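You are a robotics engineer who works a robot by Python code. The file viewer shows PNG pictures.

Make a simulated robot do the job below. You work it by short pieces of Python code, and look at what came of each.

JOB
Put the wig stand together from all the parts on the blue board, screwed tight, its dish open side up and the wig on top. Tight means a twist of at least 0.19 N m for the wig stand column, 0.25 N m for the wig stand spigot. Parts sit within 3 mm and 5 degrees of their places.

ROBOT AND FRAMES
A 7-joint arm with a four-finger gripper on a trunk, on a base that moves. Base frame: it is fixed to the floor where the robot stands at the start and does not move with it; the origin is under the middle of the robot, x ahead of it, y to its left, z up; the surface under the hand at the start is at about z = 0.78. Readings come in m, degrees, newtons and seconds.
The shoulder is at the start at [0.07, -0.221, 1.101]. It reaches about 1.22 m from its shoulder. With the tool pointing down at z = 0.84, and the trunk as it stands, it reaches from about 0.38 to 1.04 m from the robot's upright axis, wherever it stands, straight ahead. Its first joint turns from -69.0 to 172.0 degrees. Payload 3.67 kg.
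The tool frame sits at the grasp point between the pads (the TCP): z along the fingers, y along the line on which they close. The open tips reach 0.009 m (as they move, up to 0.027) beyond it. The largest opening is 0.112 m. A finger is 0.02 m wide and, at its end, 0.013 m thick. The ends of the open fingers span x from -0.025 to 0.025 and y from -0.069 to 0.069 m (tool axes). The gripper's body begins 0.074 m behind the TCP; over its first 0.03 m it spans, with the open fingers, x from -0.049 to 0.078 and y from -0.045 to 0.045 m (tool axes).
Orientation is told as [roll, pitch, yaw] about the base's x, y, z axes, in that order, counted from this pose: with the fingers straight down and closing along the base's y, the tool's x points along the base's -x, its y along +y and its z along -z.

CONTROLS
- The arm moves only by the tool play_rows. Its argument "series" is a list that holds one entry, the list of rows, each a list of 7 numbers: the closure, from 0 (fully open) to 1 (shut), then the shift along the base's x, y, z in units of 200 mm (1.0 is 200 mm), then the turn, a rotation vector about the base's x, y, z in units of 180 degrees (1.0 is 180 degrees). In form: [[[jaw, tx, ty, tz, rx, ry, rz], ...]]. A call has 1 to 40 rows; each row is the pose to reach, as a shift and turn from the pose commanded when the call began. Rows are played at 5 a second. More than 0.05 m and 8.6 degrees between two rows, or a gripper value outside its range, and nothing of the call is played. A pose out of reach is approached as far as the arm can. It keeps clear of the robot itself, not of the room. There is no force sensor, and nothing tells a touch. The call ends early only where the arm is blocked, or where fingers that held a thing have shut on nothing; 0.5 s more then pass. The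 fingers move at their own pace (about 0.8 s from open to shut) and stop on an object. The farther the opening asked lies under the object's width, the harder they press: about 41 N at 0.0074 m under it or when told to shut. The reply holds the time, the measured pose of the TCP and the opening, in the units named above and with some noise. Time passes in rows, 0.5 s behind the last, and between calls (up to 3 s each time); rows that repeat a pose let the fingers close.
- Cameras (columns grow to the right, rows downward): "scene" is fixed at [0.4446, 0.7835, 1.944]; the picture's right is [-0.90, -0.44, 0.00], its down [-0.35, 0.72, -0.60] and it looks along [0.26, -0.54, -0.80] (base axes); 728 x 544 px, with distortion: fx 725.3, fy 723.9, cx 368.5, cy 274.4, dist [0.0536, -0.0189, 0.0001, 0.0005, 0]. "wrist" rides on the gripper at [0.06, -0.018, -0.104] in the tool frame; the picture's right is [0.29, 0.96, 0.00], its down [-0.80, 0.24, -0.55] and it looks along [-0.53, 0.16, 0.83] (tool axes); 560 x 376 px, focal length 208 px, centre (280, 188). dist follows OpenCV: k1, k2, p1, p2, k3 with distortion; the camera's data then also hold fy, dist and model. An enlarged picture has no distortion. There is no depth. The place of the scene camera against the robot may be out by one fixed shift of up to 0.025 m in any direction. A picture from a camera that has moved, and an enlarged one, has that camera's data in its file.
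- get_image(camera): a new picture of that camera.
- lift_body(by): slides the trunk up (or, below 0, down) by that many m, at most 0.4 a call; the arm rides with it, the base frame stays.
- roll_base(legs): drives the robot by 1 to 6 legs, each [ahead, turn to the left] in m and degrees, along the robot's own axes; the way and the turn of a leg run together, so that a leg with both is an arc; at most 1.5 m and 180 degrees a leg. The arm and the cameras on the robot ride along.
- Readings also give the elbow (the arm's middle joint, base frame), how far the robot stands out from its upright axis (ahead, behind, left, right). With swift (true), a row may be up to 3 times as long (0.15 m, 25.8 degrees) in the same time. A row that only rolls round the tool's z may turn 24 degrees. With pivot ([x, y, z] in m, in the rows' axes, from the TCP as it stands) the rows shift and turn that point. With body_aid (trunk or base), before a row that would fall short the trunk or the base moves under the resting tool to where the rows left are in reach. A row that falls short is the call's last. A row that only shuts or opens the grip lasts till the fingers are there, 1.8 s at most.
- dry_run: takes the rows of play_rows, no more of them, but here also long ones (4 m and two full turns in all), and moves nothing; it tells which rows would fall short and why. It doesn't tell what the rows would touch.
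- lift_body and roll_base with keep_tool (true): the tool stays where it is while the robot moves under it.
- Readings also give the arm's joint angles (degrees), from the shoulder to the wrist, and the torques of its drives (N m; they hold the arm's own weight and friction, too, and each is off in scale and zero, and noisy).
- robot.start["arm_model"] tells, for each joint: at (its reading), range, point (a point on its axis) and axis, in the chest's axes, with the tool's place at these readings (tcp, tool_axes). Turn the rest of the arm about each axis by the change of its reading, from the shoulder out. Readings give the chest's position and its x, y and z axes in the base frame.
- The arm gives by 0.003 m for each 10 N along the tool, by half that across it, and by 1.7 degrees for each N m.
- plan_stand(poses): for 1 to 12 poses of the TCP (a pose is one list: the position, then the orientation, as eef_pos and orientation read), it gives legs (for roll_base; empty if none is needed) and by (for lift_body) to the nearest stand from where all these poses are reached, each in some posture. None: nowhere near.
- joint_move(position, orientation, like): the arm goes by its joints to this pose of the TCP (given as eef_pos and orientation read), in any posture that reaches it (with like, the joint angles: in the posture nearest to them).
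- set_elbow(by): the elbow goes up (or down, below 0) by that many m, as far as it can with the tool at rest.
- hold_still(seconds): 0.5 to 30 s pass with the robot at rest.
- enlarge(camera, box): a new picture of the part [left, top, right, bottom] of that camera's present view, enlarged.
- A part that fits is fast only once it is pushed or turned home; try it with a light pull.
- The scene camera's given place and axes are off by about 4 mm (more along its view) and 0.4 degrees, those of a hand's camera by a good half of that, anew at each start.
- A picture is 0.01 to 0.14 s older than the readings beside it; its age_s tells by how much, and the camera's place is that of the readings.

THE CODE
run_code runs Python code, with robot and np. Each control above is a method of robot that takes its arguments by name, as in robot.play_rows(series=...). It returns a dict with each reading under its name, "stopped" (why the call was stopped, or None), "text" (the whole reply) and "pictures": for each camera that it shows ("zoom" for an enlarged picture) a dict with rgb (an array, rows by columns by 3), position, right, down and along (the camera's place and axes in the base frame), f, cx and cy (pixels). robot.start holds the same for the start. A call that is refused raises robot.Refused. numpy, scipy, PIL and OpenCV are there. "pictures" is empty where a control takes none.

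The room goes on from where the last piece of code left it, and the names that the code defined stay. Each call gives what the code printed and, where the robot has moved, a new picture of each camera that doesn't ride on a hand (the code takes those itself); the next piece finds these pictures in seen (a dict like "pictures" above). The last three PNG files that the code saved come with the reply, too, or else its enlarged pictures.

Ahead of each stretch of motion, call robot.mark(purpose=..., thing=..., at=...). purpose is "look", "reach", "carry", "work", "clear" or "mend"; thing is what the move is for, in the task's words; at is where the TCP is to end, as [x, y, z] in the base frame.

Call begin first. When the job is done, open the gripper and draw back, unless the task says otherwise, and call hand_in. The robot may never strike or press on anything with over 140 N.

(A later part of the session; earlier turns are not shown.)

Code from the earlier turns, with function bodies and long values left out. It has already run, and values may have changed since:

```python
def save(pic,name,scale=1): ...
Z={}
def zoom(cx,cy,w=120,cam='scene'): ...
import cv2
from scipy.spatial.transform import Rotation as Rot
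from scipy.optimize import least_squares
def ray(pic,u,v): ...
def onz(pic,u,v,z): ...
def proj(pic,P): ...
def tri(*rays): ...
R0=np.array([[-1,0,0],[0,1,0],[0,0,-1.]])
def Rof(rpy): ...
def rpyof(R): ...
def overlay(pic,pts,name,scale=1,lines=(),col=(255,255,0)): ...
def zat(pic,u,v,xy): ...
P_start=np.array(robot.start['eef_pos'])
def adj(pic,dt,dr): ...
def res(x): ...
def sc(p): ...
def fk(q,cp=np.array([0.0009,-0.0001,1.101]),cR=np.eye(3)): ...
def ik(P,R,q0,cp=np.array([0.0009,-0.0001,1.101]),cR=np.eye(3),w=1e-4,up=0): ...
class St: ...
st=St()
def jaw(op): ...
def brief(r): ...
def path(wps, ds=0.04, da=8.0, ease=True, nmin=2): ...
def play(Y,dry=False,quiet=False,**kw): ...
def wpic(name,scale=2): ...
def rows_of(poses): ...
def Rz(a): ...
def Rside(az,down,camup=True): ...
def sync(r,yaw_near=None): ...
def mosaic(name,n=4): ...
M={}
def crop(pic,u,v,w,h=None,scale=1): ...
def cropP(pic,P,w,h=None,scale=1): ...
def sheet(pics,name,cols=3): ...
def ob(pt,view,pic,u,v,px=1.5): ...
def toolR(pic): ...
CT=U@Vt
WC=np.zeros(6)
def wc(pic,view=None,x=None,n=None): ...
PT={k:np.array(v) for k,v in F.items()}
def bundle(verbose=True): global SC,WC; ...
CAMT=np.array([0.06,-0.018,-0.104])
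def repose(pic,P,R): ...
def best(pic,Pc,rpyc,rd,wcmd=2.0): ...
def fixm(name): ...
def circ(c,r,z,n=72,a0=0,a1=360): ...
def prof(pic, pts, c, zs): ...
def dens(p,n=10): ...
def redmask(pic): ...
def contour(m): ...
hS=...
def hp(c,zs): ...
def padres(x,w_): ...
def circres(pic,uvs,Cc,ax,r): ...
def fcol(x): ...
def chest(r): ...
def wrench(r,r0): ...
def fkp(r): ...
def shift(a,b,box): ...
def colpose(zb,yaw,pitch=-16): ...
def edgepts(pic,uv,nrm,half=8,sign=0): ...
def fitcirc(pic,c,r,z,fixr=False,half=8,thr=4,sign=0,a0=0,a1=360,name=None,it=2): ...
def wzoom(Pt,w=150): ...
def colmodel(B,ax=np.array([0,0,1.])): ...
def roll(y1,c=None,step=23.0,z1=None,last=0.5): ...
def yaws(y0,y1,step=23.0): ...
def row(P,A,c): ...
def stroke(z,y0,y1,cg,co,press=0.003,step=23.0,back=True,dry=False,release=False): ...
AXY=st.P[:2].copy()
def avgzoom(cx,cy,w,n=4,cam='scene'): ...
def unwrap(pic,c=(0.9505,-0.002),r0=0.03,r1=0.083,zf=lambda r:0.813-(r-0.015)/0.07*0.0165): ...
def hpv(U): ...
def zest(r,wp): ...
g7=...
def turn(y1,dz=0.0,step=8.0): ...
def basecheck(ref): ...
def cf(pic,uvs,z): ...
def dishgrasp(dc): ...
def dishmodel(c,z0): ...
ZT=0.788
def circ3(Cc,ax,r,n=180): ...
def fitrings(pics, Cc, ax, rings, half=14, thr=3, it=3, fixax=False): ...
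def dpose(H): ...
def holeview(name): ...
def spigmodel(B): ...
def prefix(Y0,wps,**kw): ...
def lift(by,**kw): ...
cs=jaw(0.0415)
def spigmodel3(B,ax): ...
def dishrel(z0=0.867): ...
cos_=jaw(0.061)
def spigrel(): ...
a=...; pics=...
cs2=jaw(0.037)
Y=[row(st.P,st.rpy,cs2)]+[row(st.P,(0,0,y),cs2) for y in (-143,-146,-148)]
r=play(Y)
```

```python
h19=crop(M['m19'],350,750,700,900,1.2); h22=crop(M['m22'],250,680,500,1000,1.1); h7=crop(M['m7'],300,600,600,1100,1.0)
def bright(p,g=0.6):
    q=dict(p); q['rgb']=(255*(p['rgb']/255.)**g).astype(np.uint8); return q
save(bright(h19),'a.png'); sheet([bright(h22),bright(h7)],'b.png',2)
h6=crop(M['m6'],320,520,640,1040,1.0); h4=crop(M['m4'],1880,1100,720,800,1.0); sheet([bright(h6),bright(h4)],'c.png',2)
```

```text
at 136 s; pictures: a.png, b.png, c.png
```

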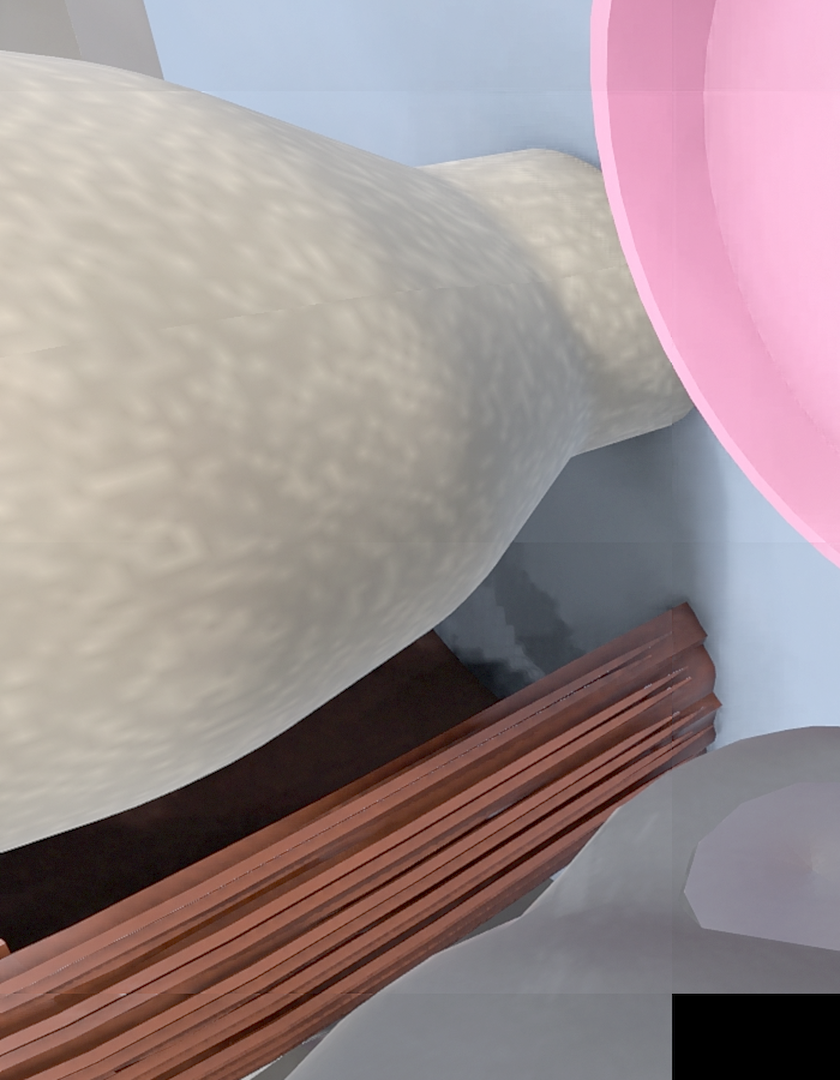

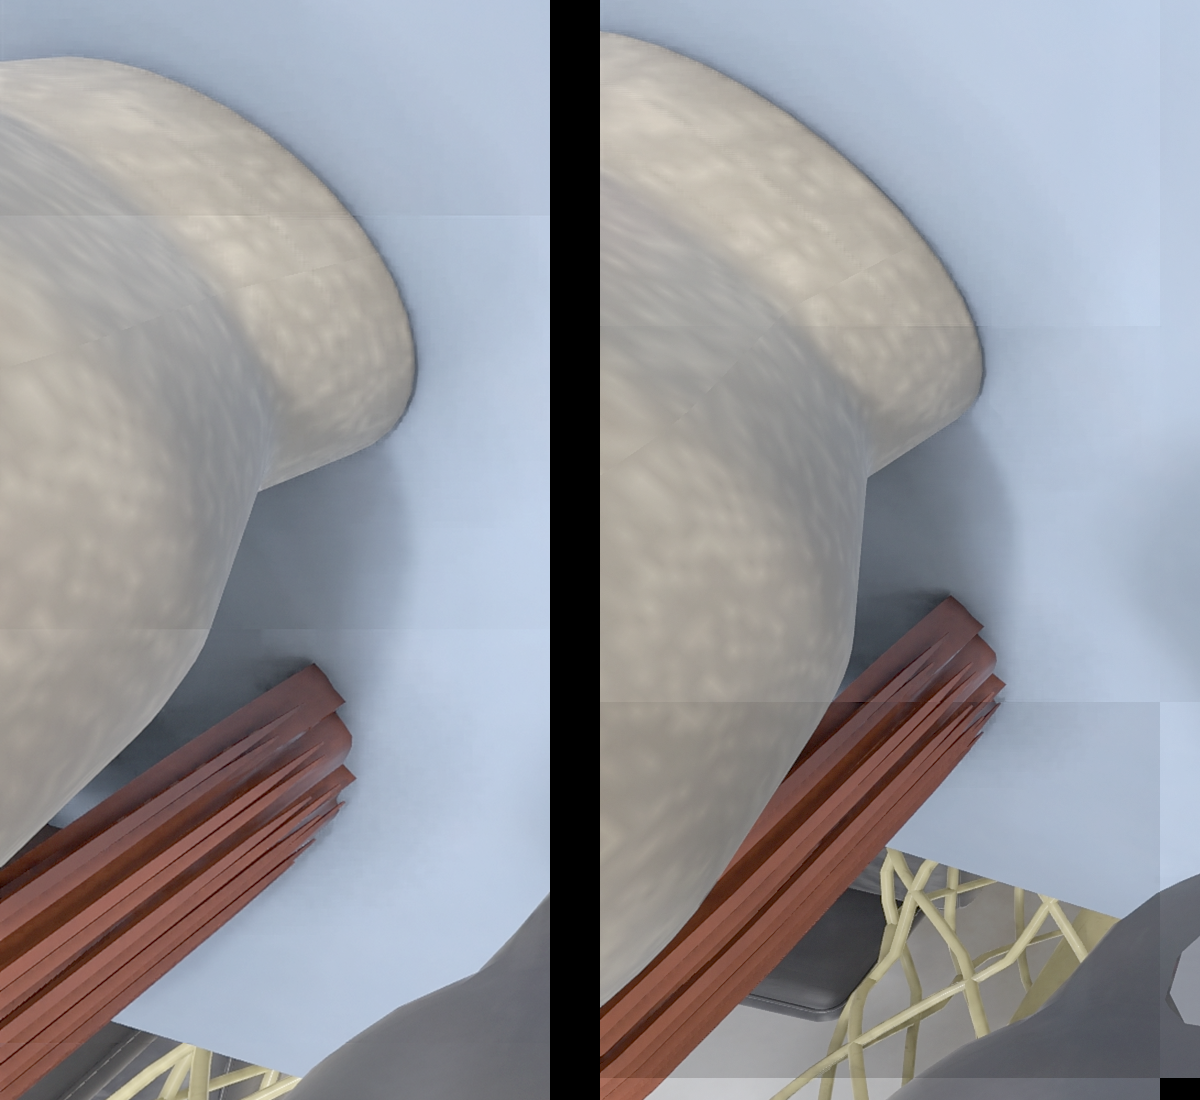

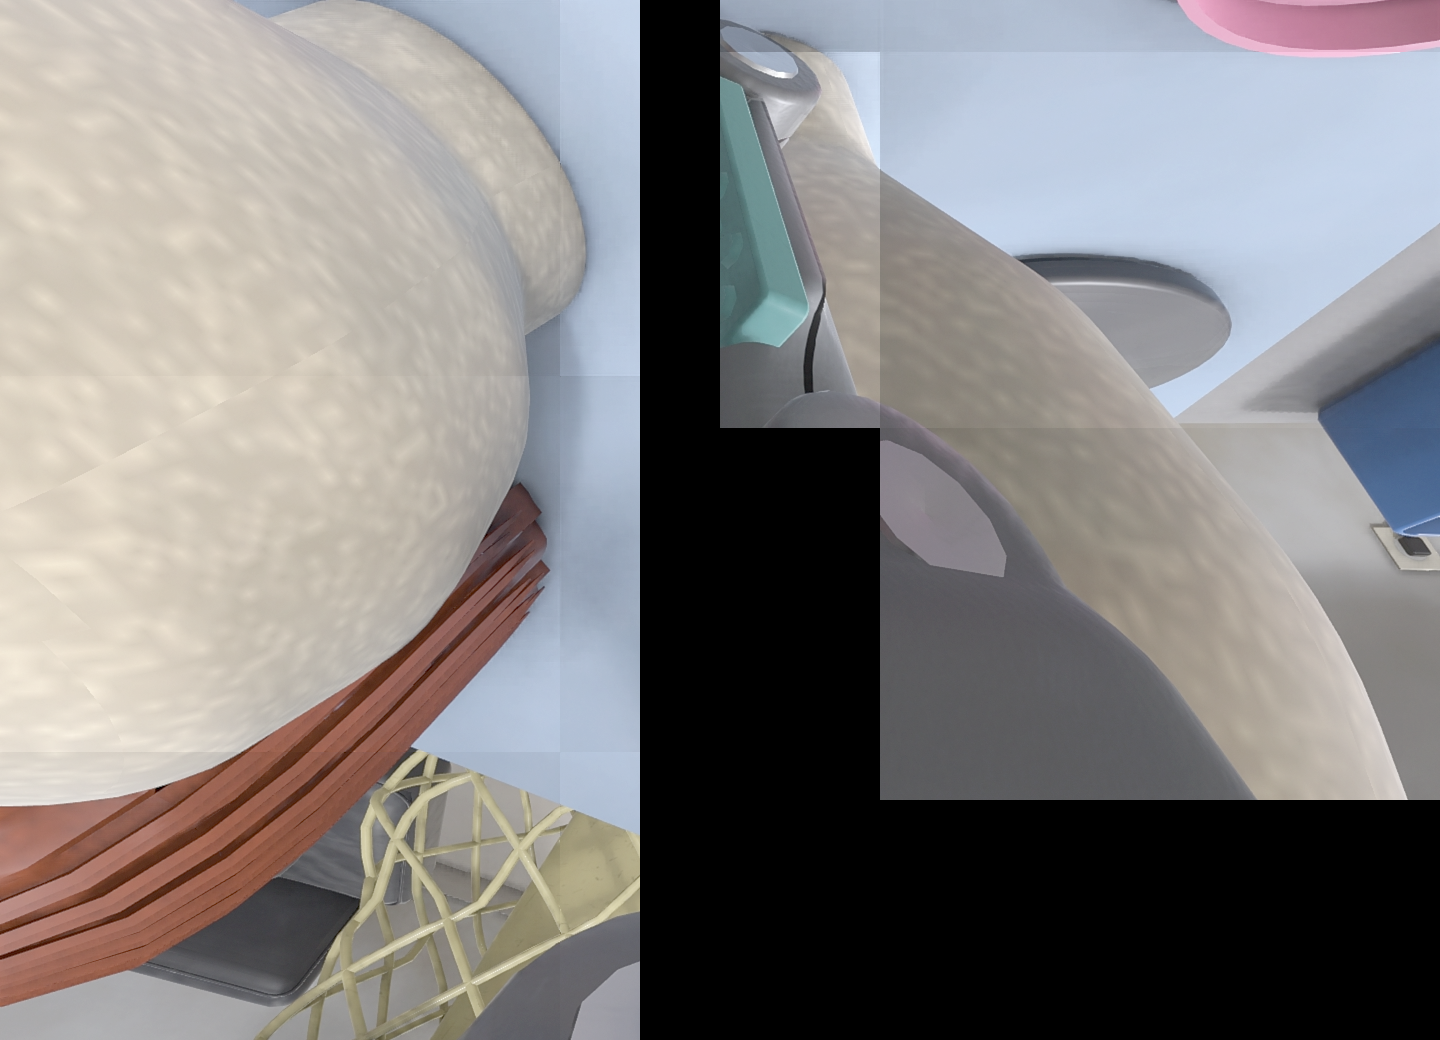

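```python
np.set_printoptions(precision=4,suppress=True,linewidth=160)
H19,H22,H7,H6,H4=wc(h19),wc(h22),wc(h7,'m7'),wc(h6,'m6'),wc(h4,'m4')
nb22=[(135,66),(200,93),(270,137),(335,195),(385,265),(410,325),(415,375),(405,412)]
nb7=[(30,36),(100,62),(180,108),(260,175),(330,250),(372,315),(384,365)]
nb6=[(400,10),(450,42),(500,87),(550,150),(578,205),(586,255),(580,290)]
Z['head2']=zoom(329,320,200); print(shift(Z['head'],Z['head2'],(200,200,480,500)))
nbS=[(295,452),(312,475),(345,491),(375,495),(410,489),(440,472),(458,448)]
for p,e in [(H22,nb22),(H7,nb7),(H6,nb6),(sc(Z['head']),nbS)]: print(cf(p,e,ZT))
hc=np.array([0.7955,0.1925])
zs=np.arange(0.788,1.05,0.008)
o19a=dens([(0,51),(70,59),(130,70),(200,90),(320,133),(417,167),(535,148)],20)
o19b=dens([(690,411),(672,425),(572,457),(530,520),(487,578),(440,622),(340,693),(260,748),(170,793),(80,827),(0,852)],20)
o22=dens([(400,420),(375,445),(259,491),(235,560),(207,636),(160,714),(80,792),(0,866)],20)
o7=dens([(378,400),(360,416),(268,478),(261,560),(253,645),(235,695),(170,805),(100,910),(60,950),(0,1007)],20)
o6=dens([(560,313),(526,334),(529,400),(522,460),(500,515),(465,575),(420,630),(330,695),(230,757),(140,788),(60,803),(0,806)],20)
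o4=dens([(118,62),(152,162),(220,212),(296,260),(345,298),(430,390),(510,492),(580,585),(630,665),(662,735),(687,798)],20)
print(np.c_[zs,zs-ZT,prof(H19,o19a,hc,zs),prof(H19,o19b,hc,zs),prof(H22,o22,hc,zs),prof(H7,o7,hc,zs),prof(H6,o6,hc,zs),prof(H4,o4,hc,zs),prof(sc(Z['head']),hS[hS[:,0]<363],hc,zs),prof(sc(Z['head']),hS[hS[:,0]>363],hc,zs)])
Z['crown3']=zoom(415,345,122); print(shift(Z['crown2'],Z['crown3'],(280,100,600,400)))
cr2=onz(sc(Z['crown2']),567/1.5,330.5/1.5,PT['crown'][2]); print(cr2)
def pol(p): d=p-cr2; return np.array([np.hypot(*d[:2]),np.degrees(np.arctan2(d[1],d[0])),p[2]])
for n,p,uvs in [('19',H19,[(686,602),(707,636),(722,706),(433,630),(465,668),(500,698)]),('22',H22,[(314,663),(346,701),(356,778)]),('7',H7,[(351,596),(384,626),(406,685)]),('6',H6,[(521,483),(542,512),(550,570)])]:
    print(n,[pol(onz(p,*uv,ZT))[:2] for uv in uvs])
e_in=onz(H19,686,602,ZT); print(e_in,[pol(zat(H19,*uv,e_in[:2])) for uv in [(500,698),(300,800),(150,877),(10,952),(2,940)]])
save(Z['head2'],'a.png',1.5)
```

```text
(array([-0.4764,  0.0122], dtype=float32), 0.9815881252288818)
(array([0.7935, 0.1933, 0.0464]), np.float64(0.22))
(array([0.791 , 0.1941, 0.0475]), np.float64(0.46))
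(array([0.7909, 0.194 , 0.048 ]), np.float64(0.62))
(array([0.7962, 0.1897, 0.0461]), np.float64(0.57))
[[0.788  0.     0.0453 0.0456 0.0459 0.0462 0.047  0.0454 0.03   0.0233]
 [0.796  0.008  0.0449 0.0465 0.0462 0.0462 0.0466 0.0449 0.0328 0.0272]
 [0.804  0.016  0.0445 0.0461 0.0458 0.0459 0.0461 0.0444 0.0359 0.0313]
 [0.812  0.024  0.0441 0.0457 0.0453 0.0455 0.0457 0.0439 0.0393 0.0354]
 [0.82   0.032  0.0437 0.0454 0.0448 0.0452 0.0462 0.0435 0.0429 0.0396]
 [0.828  0.04   0.0444 0.0455 0.0458 0.0454 0.0478 0.0437 0.0466 0.0439]
 [0.836  0.048  0.0484 0.0493 0.0489 0.0487 0.0504 0.0471 0.0503 0.0481]
 [0.844  0.056  0.0527 0.0539 0.0533 0.0532 0.0539 0.0511 0.0541 0.0524]
 [0.852  0.064  0.0571 0.0585 0.0576 0.0576 0.0581 0.0551 0.0578 0.0566]
 [0.86   0.072  0.0616 0.0629 0.062  0.062  0.0623 0.0597 0.0616 0.0609]
 [0.868  0.08   0.066  0.0671 0.0663 0.0664 0.0665 0.0644 0.0653 0.0651]
 [0.876  0.088  0.0698 0.0706 0.07   0.0703 0.0701 0.0683 0.069  0.0694]
 [0.884  0.096  0.0725 0.0734 0.0732 0.0731 0.0735 0.0711 0.0712 0.0718]
 [0.892  0.104  0.0741 0.0752 0.0749 0.0748 0.0757 0.0731 0.0727 0.0737]
 [0.9    0.112  0.0769 0.0768 0.0764 0.0766 0.0778 0.0751 0.0741 0.0755]
 [0.908  0.12   0.0848 0.0784 0.0777 0.0783 0.0791 0.0764 0.0755 0.0774]
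 [0.916  0.128  0.0969 0.0799 0.0791 0.0797 0.0804 0.0776 0.0769 0.0788]
 [0.924  0.136  0.1117 0.0814 0.0827 0.0811 0.0813 0.0788 0.0781 0.0801]
 [0.932  0.144  0.1283 0.0823 0.0898 0.0821 0.0818 0.0798 0.079  0.0812]
 [0.94   0.152  0.1461 0.0823 0.0997 0.082  0.0819 0.0804 0.0799 0.0817]
 [0.948  0.16   0.1647 0.0818 0.1116 0.0816 0.0808 0.0805 0.0801 0.0812]
 [0.956  0.168  0.1839 0.0807 0.125  0.092  0.0797 0.0796 0.0793 0.0806]
 [0.964  0.176  0.2035 0.0789 0.1394 0.123  0.0785 0.0782 0.0781 0.0793]
 [0.972  0.184  0.2234 0.0822 0.1546 0.1635 0.0769 0.1801 0.0767 0.078 ]
 [0.98   0.192  0.2435 0.1093 0.1703 0.2079 0.0752 0.269  0.0749 0.0766]
 [0.988  0.2    0.2638 0.1493 0.1864 0.2542 0.0732 0.2798 0.073  0.0745]
 [0.996  0.208  0.2842 0.1944 0.2028 0.2744 0.0693 0.2906 0.0708 0.0714]
 [1.004  0.216  0.3047 0.2417 0.2194 0.2844 0.064  0.3014 0.0661 0.0661]
 [1.012  0.224  0.3253 0.2902 0.2362 0.2945 0.056  0.3122 0.06   0.0601]
 [1.02   0.232  0.346  0.3393 0.2532 0.3045 0.0546 0.3231 0.0538 0.0541]
 [1.028  0.24   0.36   0.3597 0.2615 0.3146 0.0644 0.3339 0.0477 0.0482]
 [1.036  0.248  0.3719 0.3712 0.2695 0.3247 0.0814 0.3447 0.0415 0.0422]
 [1.044  0.256  0.3838 0.3827 0.2775 0.3348 0.1021 0.3556 0.0354 0.0362]]
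(array([0.0201, 0.2462], dtype=float32), 0.9770461320877075)
[0.6267 0.2214 1.037 ]
19 [array([  0.0939, -53.4826]), array([  0.0978, -62.508 ]), array([  0.0989, -83.6514]), array([  0.0899, 140.2851]), array([  0.0903, 154.0863]), array([  0.088, 167.482])]
22 [array([  0.0954, -53.1639]), array([  0.0997, -61.702 ]), array([  0.0998, -82.611 ])]
7 [array([  0.0941, -53.7312]), array([  0.0985, -62.1444]), array([  0.0991, -83.5989])]
6 [array([  0.0952, -53.704 ]), array([  0.0992, -62.0723]), array([  0.0996, -82.881 ])]
[0.6826 0.1459 0.788 ] [array([  0.0932, -52.3227,   0.8571]), array([  0.0926, -51.2193,   0.9114]), array([  0.0923, -50.6313,   0.9432]), array([  0.0923, -50.5508,   0.9682]), array([  0.0914, -48.5607,   0.9677])]
at 136 s; pictures: a.png
```

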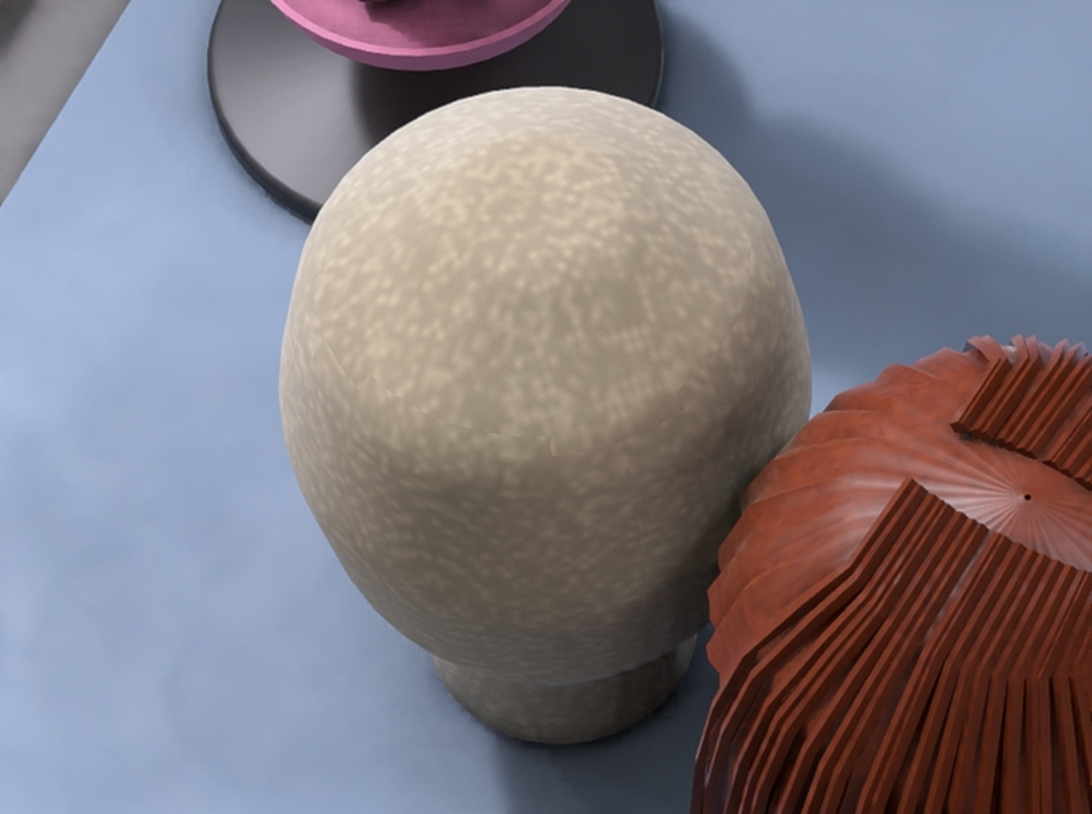

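```python
def intool(pic,P,R):
    q=dict(pic); q['position']=R.T@(np.array(pic['position'])-P)
    for k in('right','down','along'): q[k]=R.T@np.array(pic[k])
    return q
Ta=intool(sc(Z['grip']),P_start,R0); Tb=intool(sc(Z['crown2']),np.array([0.688,0.3431,1.04]),Rof([0.09,-0.17,198.08]))
Tc=intool(sc(g7),np.array([0.9497,-0.001,0.8479]),Rof([0.2,-0.1,20.2]))
gN=zoom(300,190,130); Td=intool(sc(gN),np.array([0.9494,-0.0005,0.8968]),Rof([0.2,0.2,-146.7]))
def fb(x):
    X,Yh,zb,zt_=x*1e-3
    return np.r_[proj(Ta,[X,Yh,zb])-np.array([301,255])/1.5,proj(Ta,[X,Yh,zt_])-np.array([314,135])/1.5,proj(Ta,[X,-Yh,zt_])-np.array([368,50])/1.5,
     proj(Tb,[X,-Yh,zb])-np.array([210,618])/1.5,proj(Tb,[X,-Yh,zt_])-np.array([231,488])/1.5,proj(Tb,[X,Yh,zt_])-np.array([237,320])/1.5,proj(Tc,[X,Yh,zb])-np.array([288,127])/1.5]
s=least_squares(fb,[-49,20,-85,-125]); print(s.x,s.fun.round(1)); BOX=s.x*1e-3
def boxlines(c,A,h):
    import itertools
    V={sg:np.array(c)+A@(np.array(sg)*h) for sg in itertools.product((-1,1),repeat=3)}
    return [[V[a],V[b]] for a in V for b in V if a<b and sum(i!=j for i,j in zip(a,b))==1]
Lg=boxlines(CAMT+WC[:3]-0.0125*CT[:,2],CT,np.array([0.0125]*3))+boxlines([(BOX[0]-0.028)/2,0,(BOX[2]+BOX[3])/2],np.eye(3),np.array([(-BOX[0]-0.028)/2,BOX[1],(BOX[2]-BOX[3])/2]))+boxlines([0,0,-0.105],np.eye(3),np.array([0.028,0.045,0.028]))
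overlay(Ta,[],'a.png',1.5,Lg); overlay(Td,[],'b.png',1.5,Lg)
```

```text
[ -49.5008   13.9635  -85.0114 -121.8484] [ -5.8  -1.7  -4.5  -4.5  -7.5  -1.9  -0.1  -0.4 -12.3   1.8   0.5   2.7   1.7   1.2]
at 136 s; pictures: a.png, b.png
```

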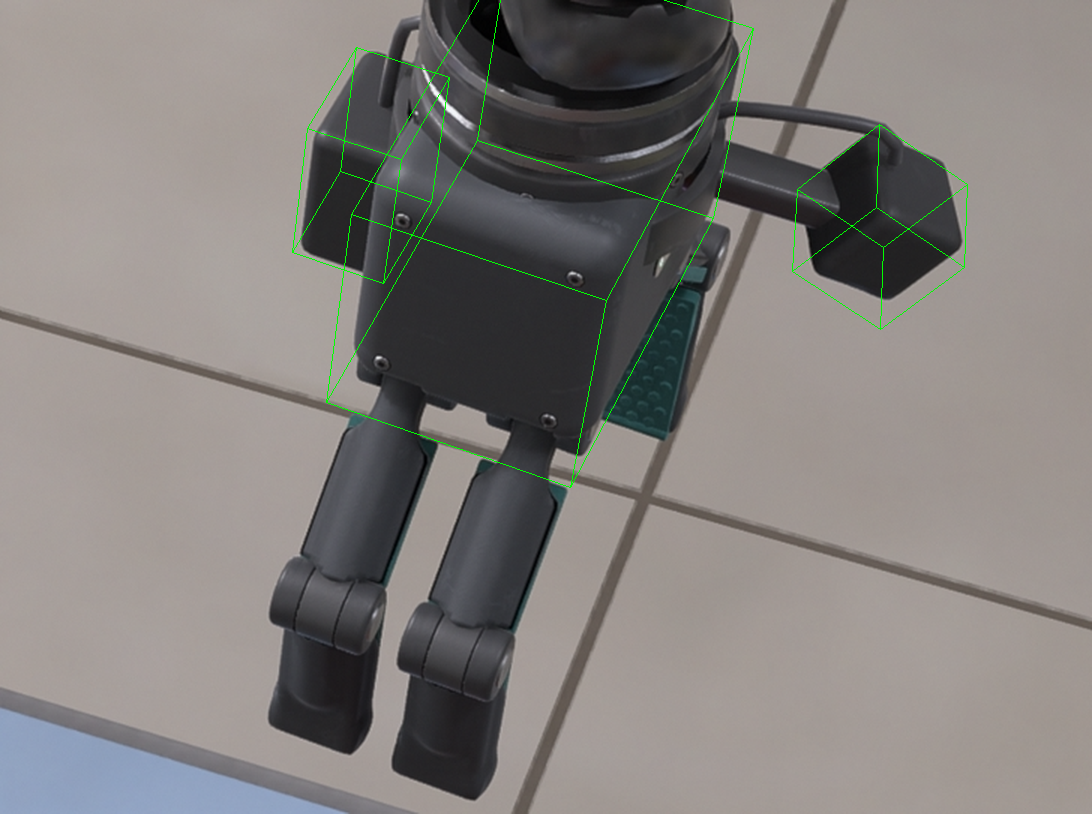

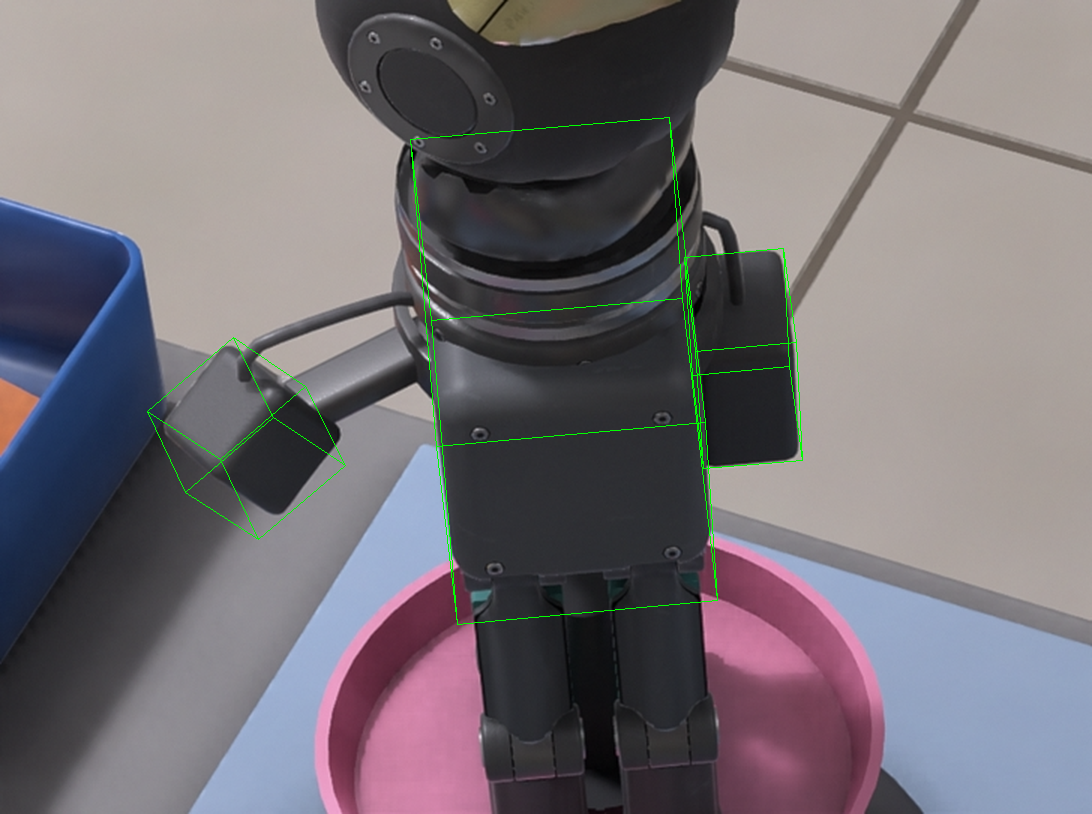

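```python
import itertools
def tipz(op): return np.interp(op,[0,0.03,0.05,0.062,0.075,0.09,0.1,0.112],[0.026,0.027,0.026,0.0247,0.0222,0.018,0.0145,0.009])
def gridbox(lo,hi,n=(3,3,3)): return np.array(list(itertools.product(*[np.linspace(a,b,k) for a,b,k in zip(lo,hi,n)])))
def grippts(op):
    t=tipz(op); h=op/2; G={}
    for s_,nm in ((1,'+'),(-1,'-')):
        d=gridbox((-0.025,h,t-0.033),(0.025,h+0.013,t),(6,2,6)); k=gridbox((-0.025,h+0.004,t-0.047),(0.025,h+0.022,t-0.031),(4,2,2))
        pr=np.concatenate([gridbox((-0.025,h*(1-u)+0.016*u,(t-0.047)*(1-u)-0.074*u),(0.025,(h+0.02)*(1-u)+0.04*u,(t-0.047)*(1-u)-0.074*u),(3,2,1)) for u in np.linspace(0.15,1,5)])
        G['dist'+nm]=d*[1,s_,1]; G['prox'+nm]=np.r_[k,pr]*[1,s_,1]
    G['body']=gridbox((-0.028,-0.045,-0.135),(0.028,0.045,-0.078),(3,5,3)); G['box']=gridbox((-0.049,-0.014,-0.122),(-0.03,0.014,-0.085),(2,3,2))
    G['cam']=gridbox((-0.0115,)*3,(0.0115,)*3)@CT.T+CAMT+WC[:3]-0.0145*CT[:,2]
    u=np.random.RandomState(0).randn(150,3); G['ball']=u/np.linalg.norm(u,axis=1)[:,None]*0.048+[0,0,-0.222]
    return G
HEADP=np.array([(0,0),(0.0455,0),(0.0443,0.036),(0.045,0.041),(0.0485,0.048),(0.057,0.064),(0.066,0.08),(0.0695,0.088),(0.0725,0.096),(0.0777,0.12),(0.081,0.148),(0.0785,0.176),(0.073,0.2),(0.063,0.216),(0.04,0.233),(0,0.242)])
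WIGP=np.array([(0,0),(0.10,0),(0.101,0.05),(0.098,0.13),(0.092,0.18),(0.08,0.208),(0.05,0.237),(0,0.251)])
STANDP=np.array([(0,0),(0.086,0),(0.086,0.009),(0.017,0.025),(0.017,0.075),(0.06,0.075),(0.066,0.091),(0.0125,0.092),(0.0125,0.12),(0.008,0.141),(0,0.141)])
def sdl(P,c,prof_):
    r_=np.hypot(P[:,0]-c[0],P[:,1]-c[1]); Q=np.c_[r_,P[:,2]-c[2]]; a,b=prof_[:-1],prof_[1:]; ab=b-a
    t=np.clip(((Q[:,None]-a)*ab).sum(-1)/(ab*ab).sum(-1),0,1); d=np.linalg.norm(Q[:,None]-a-t[...,None]*ab,axis=-1).min(1)
    ins=np.array([cv2.pointPolygonTest((prof_*1e3).astype(np.float32),(float(q[0]*1e3),float(q[1]*1e3)),False)>0 for q in Q]); return np.where(ins,-d,d)
def clear(Y,obs,skip=()):
    res_={}
    for i,y in enumerate(Y):
        Rm=Rof(y[3:6])
        for part,G in grippts(0.112*(1-y[6])).items():
            P=G@Rm.T+y[:3]
            for n,(c_,p_) in list(obs.items())+[('table',(None,None))]:
                if (n,part[:4]) in skip: continue
                d=(P[:,2]-ZT).min() if c_ is None else sdl(P,c_,p_).min()
                if d<res_.get(n,(9,))[0]: res_[n]=(round(float(d),4),part,i)
    print(res_)
hc=np.array([0.7955,0.192])
OB={'head':(np.r_[hc,ZT],HEADP),'wig':(np.r_[cr2[:2],ZT],WIGP),'stand':(np.r_[AXY,ZT],STANDP)}
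def Aside(az,down): return np.array([0,90-down,az-180.])
def dirv(az): return np.array([np.cos(np.radians(az)),np.sin(np.radians(az)),0])
azh=82; A_h=Aside(azh,13); print(np.abs(Rof(A_h)-Rside(azh,13)).max())
Ph=np.r_[hc,ZT+0.0315]-0.002*dirv(azh); Ppre=Ph-0.095*dirv(azh)+[0,0,0.012]
Y=prefix([row(st.P+[0,0,0.0035],(0,0,-147),jaw(0.062))],[(np.r_[AXY,0.965],(0,6,-142),jaw(0.066)),((0.86,0.0,0.985),(0,38,-122),jaw(0.085)),((0.785,0.05,0.90),(0,64,-105),0.0),(Ppre,A_h,0.0)])
Yall=np.r_[Y,[row(Ppre+(Ph-Ppre)*t*[1,1,0]+(Ph-Ppre)*min(1,2*t)*[0,0,1],A_h,0) for t in np.linspace(0.1,1,10)]]
clear(Y,OB); clear(Yall,OB); clear(Yall,OB,skip=[('head','dist')]); r=play(Yall,dry=True)
```

```text
1.1102230246251565e-16
{'head': (0.0364, 'dist-', 13), 'wig': (0.0346, 'dist-', 14), 'stand': (-0.0081, 'dist-', 0), 'table': (0.0149, 'box', 14)}
{'head': (0.0022, 'dist-', 24), 'wig': (-0.0045, 'prox-', 24), 'stand': (-0.0081, 'dist-', 0), 'table': (0.0029, 'box', 24)}
{'wig': (-0.0045, 'prox-', 24), 'stand': (-0.0081, 'dist-', 0), 'table': (0.0029, 'box', 24), 'head': (0.0027, 'prox-', 24)}
25 rows; every row is in reach
at 136 s; pictures: scene
```

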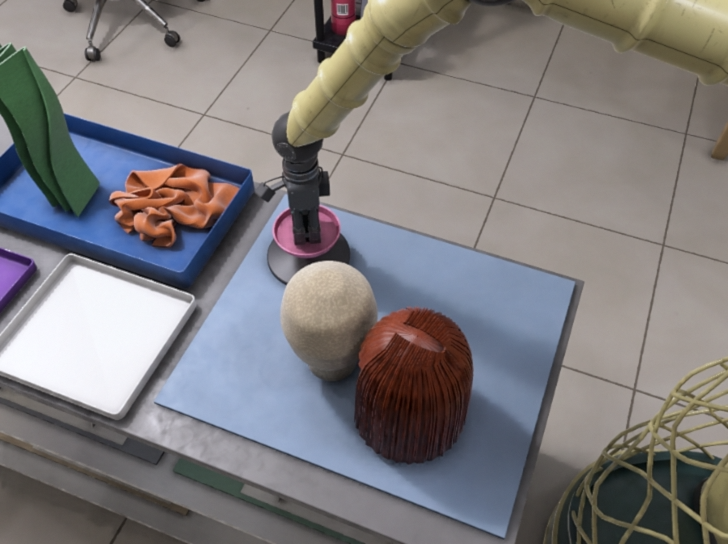

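```python
robot.mark(purpose='clear',thing='wig stand spigot',at=np.r_[AXY,0.965].round(4).tolist())
play(Y[:1]); robot.mark(purpose='reach',thing='wig stand head',at=Ph.round(4).tolist())
r=play(Y[1:]); wpic('w23'); mosaic('m23'); print(fixm('m23'),st.P)
Z['spig3']=zoom(307,225,122); overlay(sc(Z['spig3']),[],'a.png',1.5,spigmodel3(np.r_[AXY,0.8672],np.array([0,0,1.])))
```

```text
t 137.4 pos [0.9492, -0.0002, 0.8961] ori [0.1, -0.1, -147.2] open 0.0617 stop None
  q [112.4, 17.5, -15.2, 80.2, 14.2, -32.1, 147.9] tau [50.67, -7.99, -3.62, -10.62, -0.09, -0.01, 0.2] elbow [0.6644, -0.0123, 1.5087] chest [0.001, -0.0002, 1.3522]
t 144.1 pos [0.7823, 0.099, 0.8327] ori [-0.6, 77.2, -98.5] open 0.1115 stop None
  q [17.3, 64.5, 128.5, 93.6, 2.4, -24.8, 50.4] tau [24.51, 34.71, 15.76, 8.06, 0.48, -0.98, 0.2] elbow [0.5228, -0.4633, 1.1213] chest [0.0002, -0.0013, 1.352]
mosaic m23 7.8 s [0. 0. 0.] (829.9, 1120.0, 752.0) (829.9, 1120.0, 752.0)
(array([0.7826, 0.097 , 0.8316]), array([ -0.4086,  77.1083, -98.3617])) [0.782  0.0959 0.8315]
at 144 s; pictures: scene, w23.png, a.png
```

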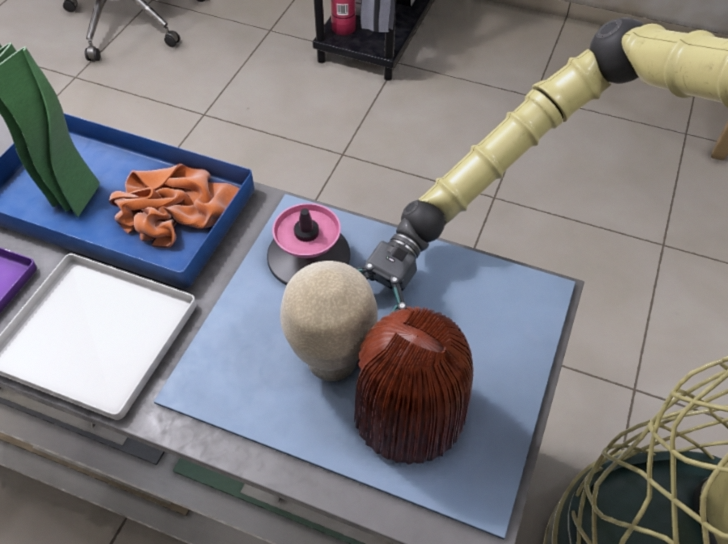

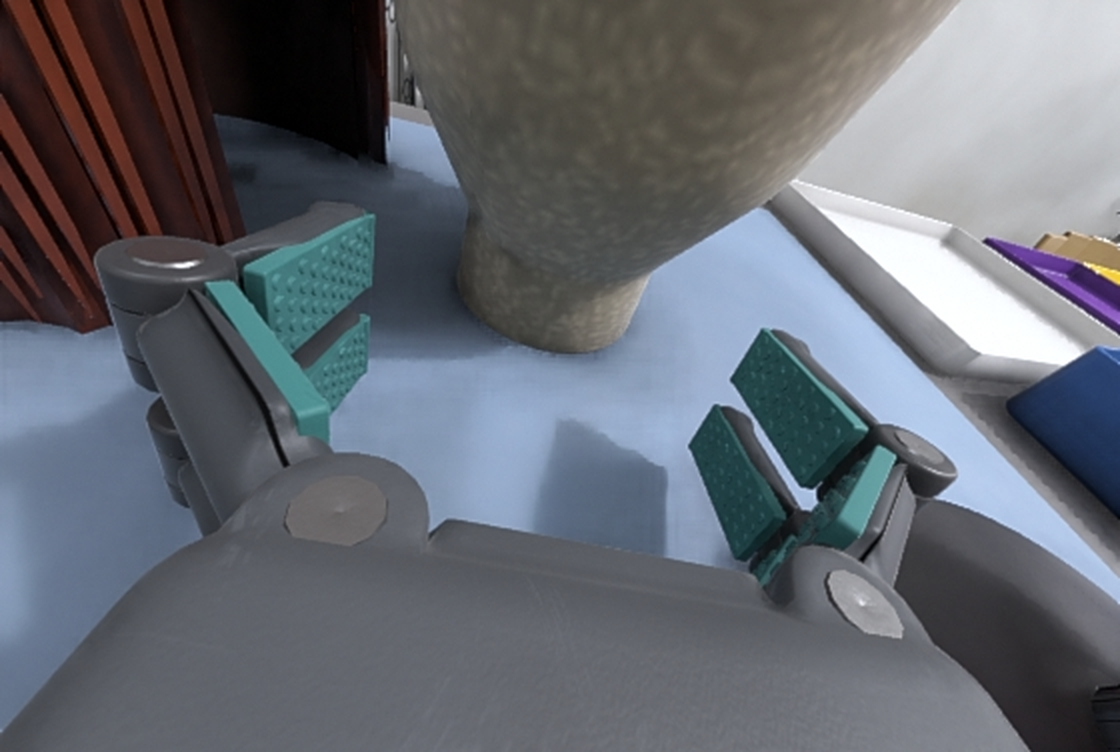

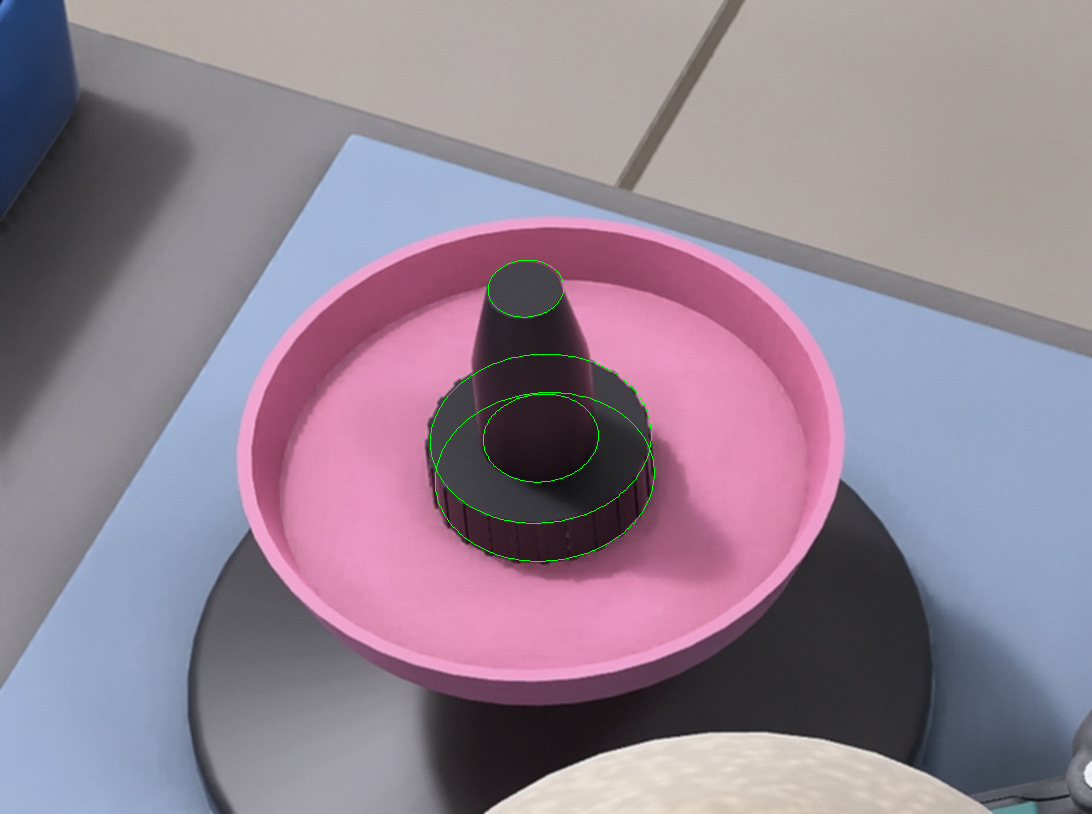

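```python
def basis(ax): return Rot.align_vectors([ax],[[0,0,1]])[0].as_matrix()
def silh(pic,B,ax,prof_,h0=0,h1=1,step=0.003,bottom=True):
    A=basis(ax); o=A.T@(np.array(pic['position'])-B); D=np.hypot(*o[:2]); th=np.arctan2(o[1],o[0]); P=[];N=[]
    for (r0,z0),(r1,z1) in zip(prof_[1:-1],prof_[2:]):
        L=np.hypot(r1-r0,z1-z0); nr,nz=(z1-z0)/L,-(r1-r0)/L
        for t in np.arange(step/2,L,step)/L:
            r_,z=r0+(r1-r0)*t,z0+(z1-z0)*t; c_=(nr*r_-nz*(o[2]-z))/(nr*D)
            if abs(c_)<1 and h0<=z<=h1:
                for sg in (1,-1):
                    a=th+sg*np.arccos(c_); e=np.array([np.cos(a),np.sin(a),0]); P.append(r_*e+[0,0,z]); N.append(nr*e+[0,0,nz])
    if bottom:
        for a in th+np.radians(np.arange(-66,67,4)):
            e=np.array([np.cos(a),np.sin(a),0]); P.append(prof_[1][0]*e); N.append(e)
    P=np.array(P)@A.T+B; N=np.array(N)@A.T; uv=proj(pic,P); n=proj(pic,P+1e-3*N)-uv; return P,uv,n/np.linalg.norm(n,axis=1)[:,None]
def rayres(o,Dd,B,ax,prof_):
    A=basis(ax); o=A.T@(o-B); d=Dd@A; zz=np.unique(np.r_[np.arange(0,prof_[-1,1],0.002),prof_[1:,1]]); rr=np.interp(zz,prof_[1:,1],prof_[1:,0])
    t0=-(o[:2]@d[:,:2].T)/np.sum(d[:,:2]**2,1); ts=t0[:,None]+np.linspace(-0.12,0.12,161)
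    ts=np.c_[ts,(0-o[2])/d[:,2]]; Q=o+ts[...,None]*d[:,None]; z=Q[...,2]; rad=np.hypot(Q[...,0],Q[...,1])
    sl=np.interp(z,zz,np.gradient(rr,zz)); e=(rad-np.interp(z,zz,rr))/np.sqrt(1+sl**2); e[(z<-1e-6)|(z>zz[-1])|(ts<0)]=1; return e.min(1)
def fitlathe(pics,B,ax,prof_,free=(0,1),half=14,thr=2,it=3,h0=0,h1=1,masks=None,bottom=True,name=None,sc_=0.5):
    B=np.array(B,float);ax=np.array(ax,float); free=list(free)
    for k in range(it):
        data=[]
        for i,pic in enumerate(pics):
            P,uv,n=silh(pic,B,ax,prof_,h0,h1,bottom=bottom); hh=max(4,half/2**k); H,Wd=pic['rgb'].shape[:2]
            ok=(uv[:,0]>hh)&(uv[:,0]<Wd-hh)&(uv[:,1]>hh)&(uv[:,1]<H-hh)
            if masks and masks[i]: ok&=masks[i](uv)
            e,sv=edgepts(pic,uv[ok],n[ok],hh); e=e[sv>thr]; data.append((np.array(pic['position']),np.array([ray(pic,*p)[1] for p in e]),e))
        A=basis(ax)
        def un(x):
            v=np.zeros(6);v[free]=x; return B+v[:3]*1e-3,Rot.from_rotvec(A@np.r_[v[3:5],0]*1e-2).apply(ax),v[5]*1e-3
        f=lambda x:np.concatenate([rayres(o,d,*un(x)[:2],prof_)-un(x)[2] for o,d,_ in data])*1e3
        s=least_squares(f,np.zeros(len(free)),loss='cauchy',f_scale=0.6,diff_step=None); B,ax,dr=un(s.x)
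    if name:
        ims=[]
        for pic,(o,d,e) in zip(pics,data):
            im=pic['rgb'].copy(); rad=max(1,im.shape[1]//700)
            for p in silh(pic,B,ax,prof_,h0,h1,bottom=bottom)[1]:
                if np.abs(p).max()<1e4: cv2.circle(im,(int(p[0]),int(p[1])),rad,(0,255,0),-1)
            for p in e: cv2.circle(im,(int(p[0]),int(p[1])),rad,(255,0,0),-1)
            ims.append({'rgb':cv2.resize(im,None,fx=sc_,fy=sc_,interpolation=cv2.INTER_AREA) if im.shape[1]>1200 else im})
        sheet(ims,name,len(ims))
    return B,ax,dr,int((np.abs(s.fun)<0.7).sum()),len(s.fun)
mc=wc(repose(M['m23'],st.P,toolR(M['m23'])))
print(fitlathe([mc],np.r_[hc,ZT],[0,0,1],HEADP,free=(0,1,2),name='a.png'))
print(fitlathe([mc],np.r_[hc,ZT],[0,0,1],HEADP,free=(0,1,5)))
print(fitlathe([mc,wc(M['m3'],'m3'),wc(M['m6'],'m6'),wc(M['m19']),sc(Z['head'])],np.r_[hc,ZT],[0,0,1],HEADP,free=(0,1,5),h1=0.2))
save(bright(crop(M['m23'],450,350,900,700,1.2),0.5),'b.png')
```

```text
(array([0.7942, 0.1894, 0.7888]), array([0., 0., 1.]), np.float64(0.0), 95, 95)
(array([0.7945, 0.1905, 0.788 ]), array([0., 0., 1.]), np.float64(0.00017753905875792224), 85, 88)
(array([0.7952, 0.1915, 0.788 ]), array([0., 0., 1.]), np.float64(0.00021161253209774222), 360, 451)
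at 144 s; pictures: a.png, b.png
```

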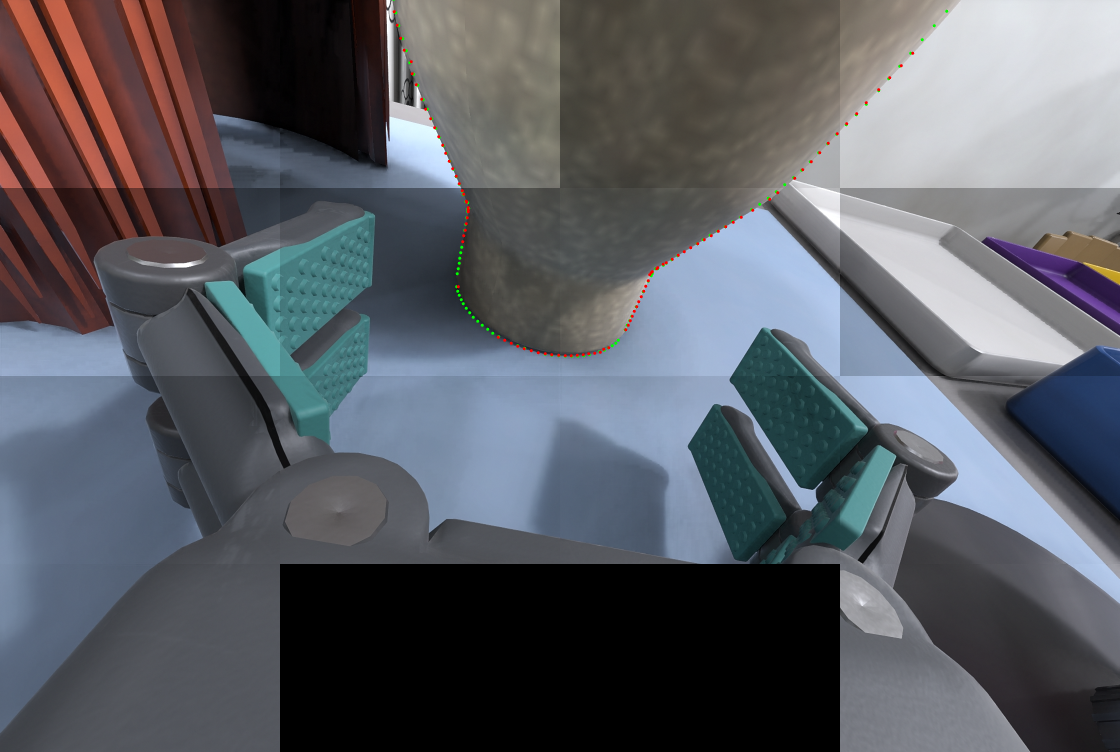

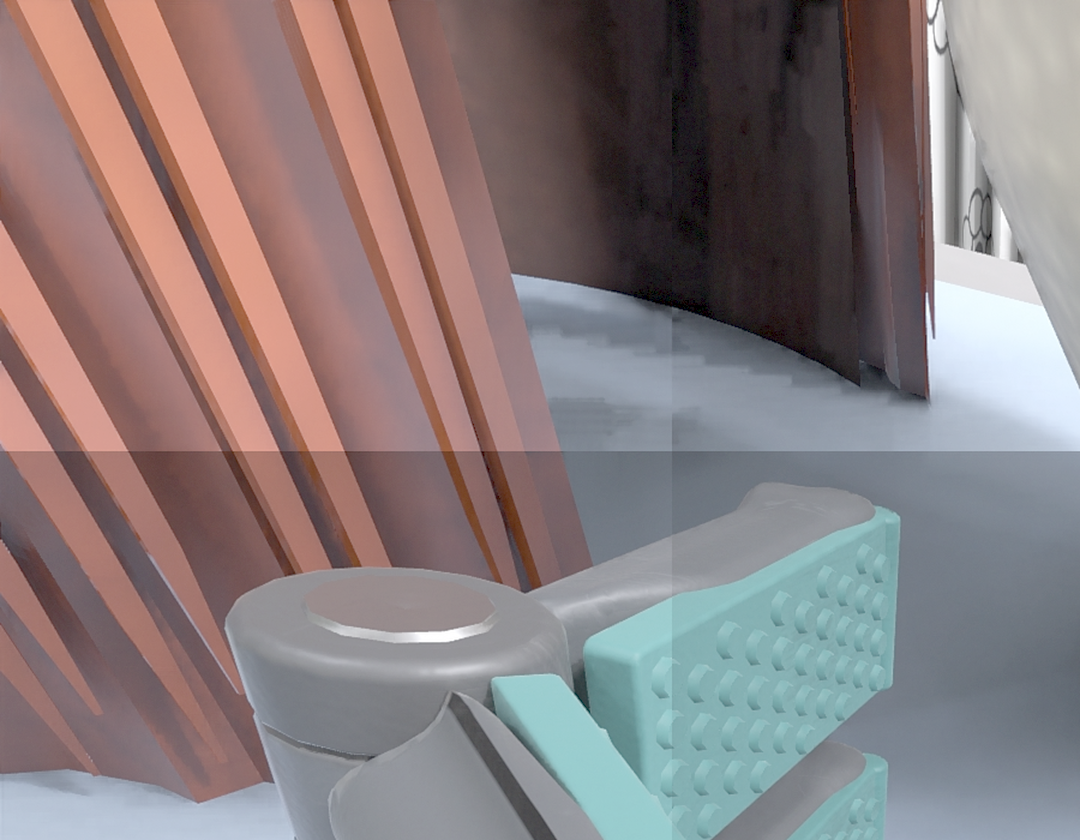

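```python
cw=wc(crop(M['m23'],450,350,900,700,1.2))
print([pol(onz(cw,*uv,ZT))[:2] for uv in [(515,274),(610,290),(720,322),(800,356),(861,386),(930,402),(198,801),(95,774)]])
hcc=np.array([0.7944,0.1900]); Ph=np.r_[hcc,ZT+0.0318]-0.002*dirv(azh); r_pre=st.last
Y=path([(Ph-0.04*dirv(azh)+[0,0,0.0005],A_h,0.0),(Ph,A_h,0.0)],ds=0.016)
r=play(Y); mosaic('m24'); mc=wc(repose(M['m24'],st.P,toolR(M['m24']))); r_in=r
print(fitlathe([mc],np.r_[hcc,ZT+0.0005],[0,0,1],HEADP,free=(0,1,2),name='a.png'))
r=play([row(Ph,A_h,jaw(0.104)),row(Ph,A_h,jaw(0.08))]); wpic('w25')
```

```text
[array([  0.0889, 108.3177]), array([ 0.0894, 95.9018]), array([ 0.088 , 79.1601]), array([ 0.0869, 64.3744]), array([ 0.0884, 52.2303]), array([ 0.0997, 44.8711]), array([  0.099 , -83.4354]), array([  0.0959, -90.5374])]
t 146.7 pos [0.7945, 0.1892, 0.8221] ori [-0.5, 77.2, -98.4] open 0.1115 stop None
  q [27.0, 57.3, 121.2, 89.6, -0.5, -20.0, 53.3] tau [30.43, 27.09, 15.43, 8.74, 0.37, -1.01, 0.2] elbow [0.5509, -0.3999, 1.0856] chest [0.0002, -0.0012, 1.352]
mosaic m24 18.6 s [0. 0. 0.] (829.9, 1120.0, 752.0) (829.9, 1120.0, 752.0)
(array([0.7949, 0.1916, 0.7849]), array([0., 0., 1.]), np.float64(0.0), 30, 37)
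t 148.6 pos [0.7942, 0.189, 0.8212] ori [0.0, 76.9, -97.8] open 0.1011 stop None
  q [27.4, 57.4, 120.7, 89.7, -0.6, -19.7, 53.5] tau [33.7, 28.11, 18.61, 10.14, 0.61, -1.62, 0.21] elbow [0.5528, -0.401, 1.0879] chest [0.0013, -0.0006, 1.352]
at 149 s; pictures: scene, a.png, w25.png
```

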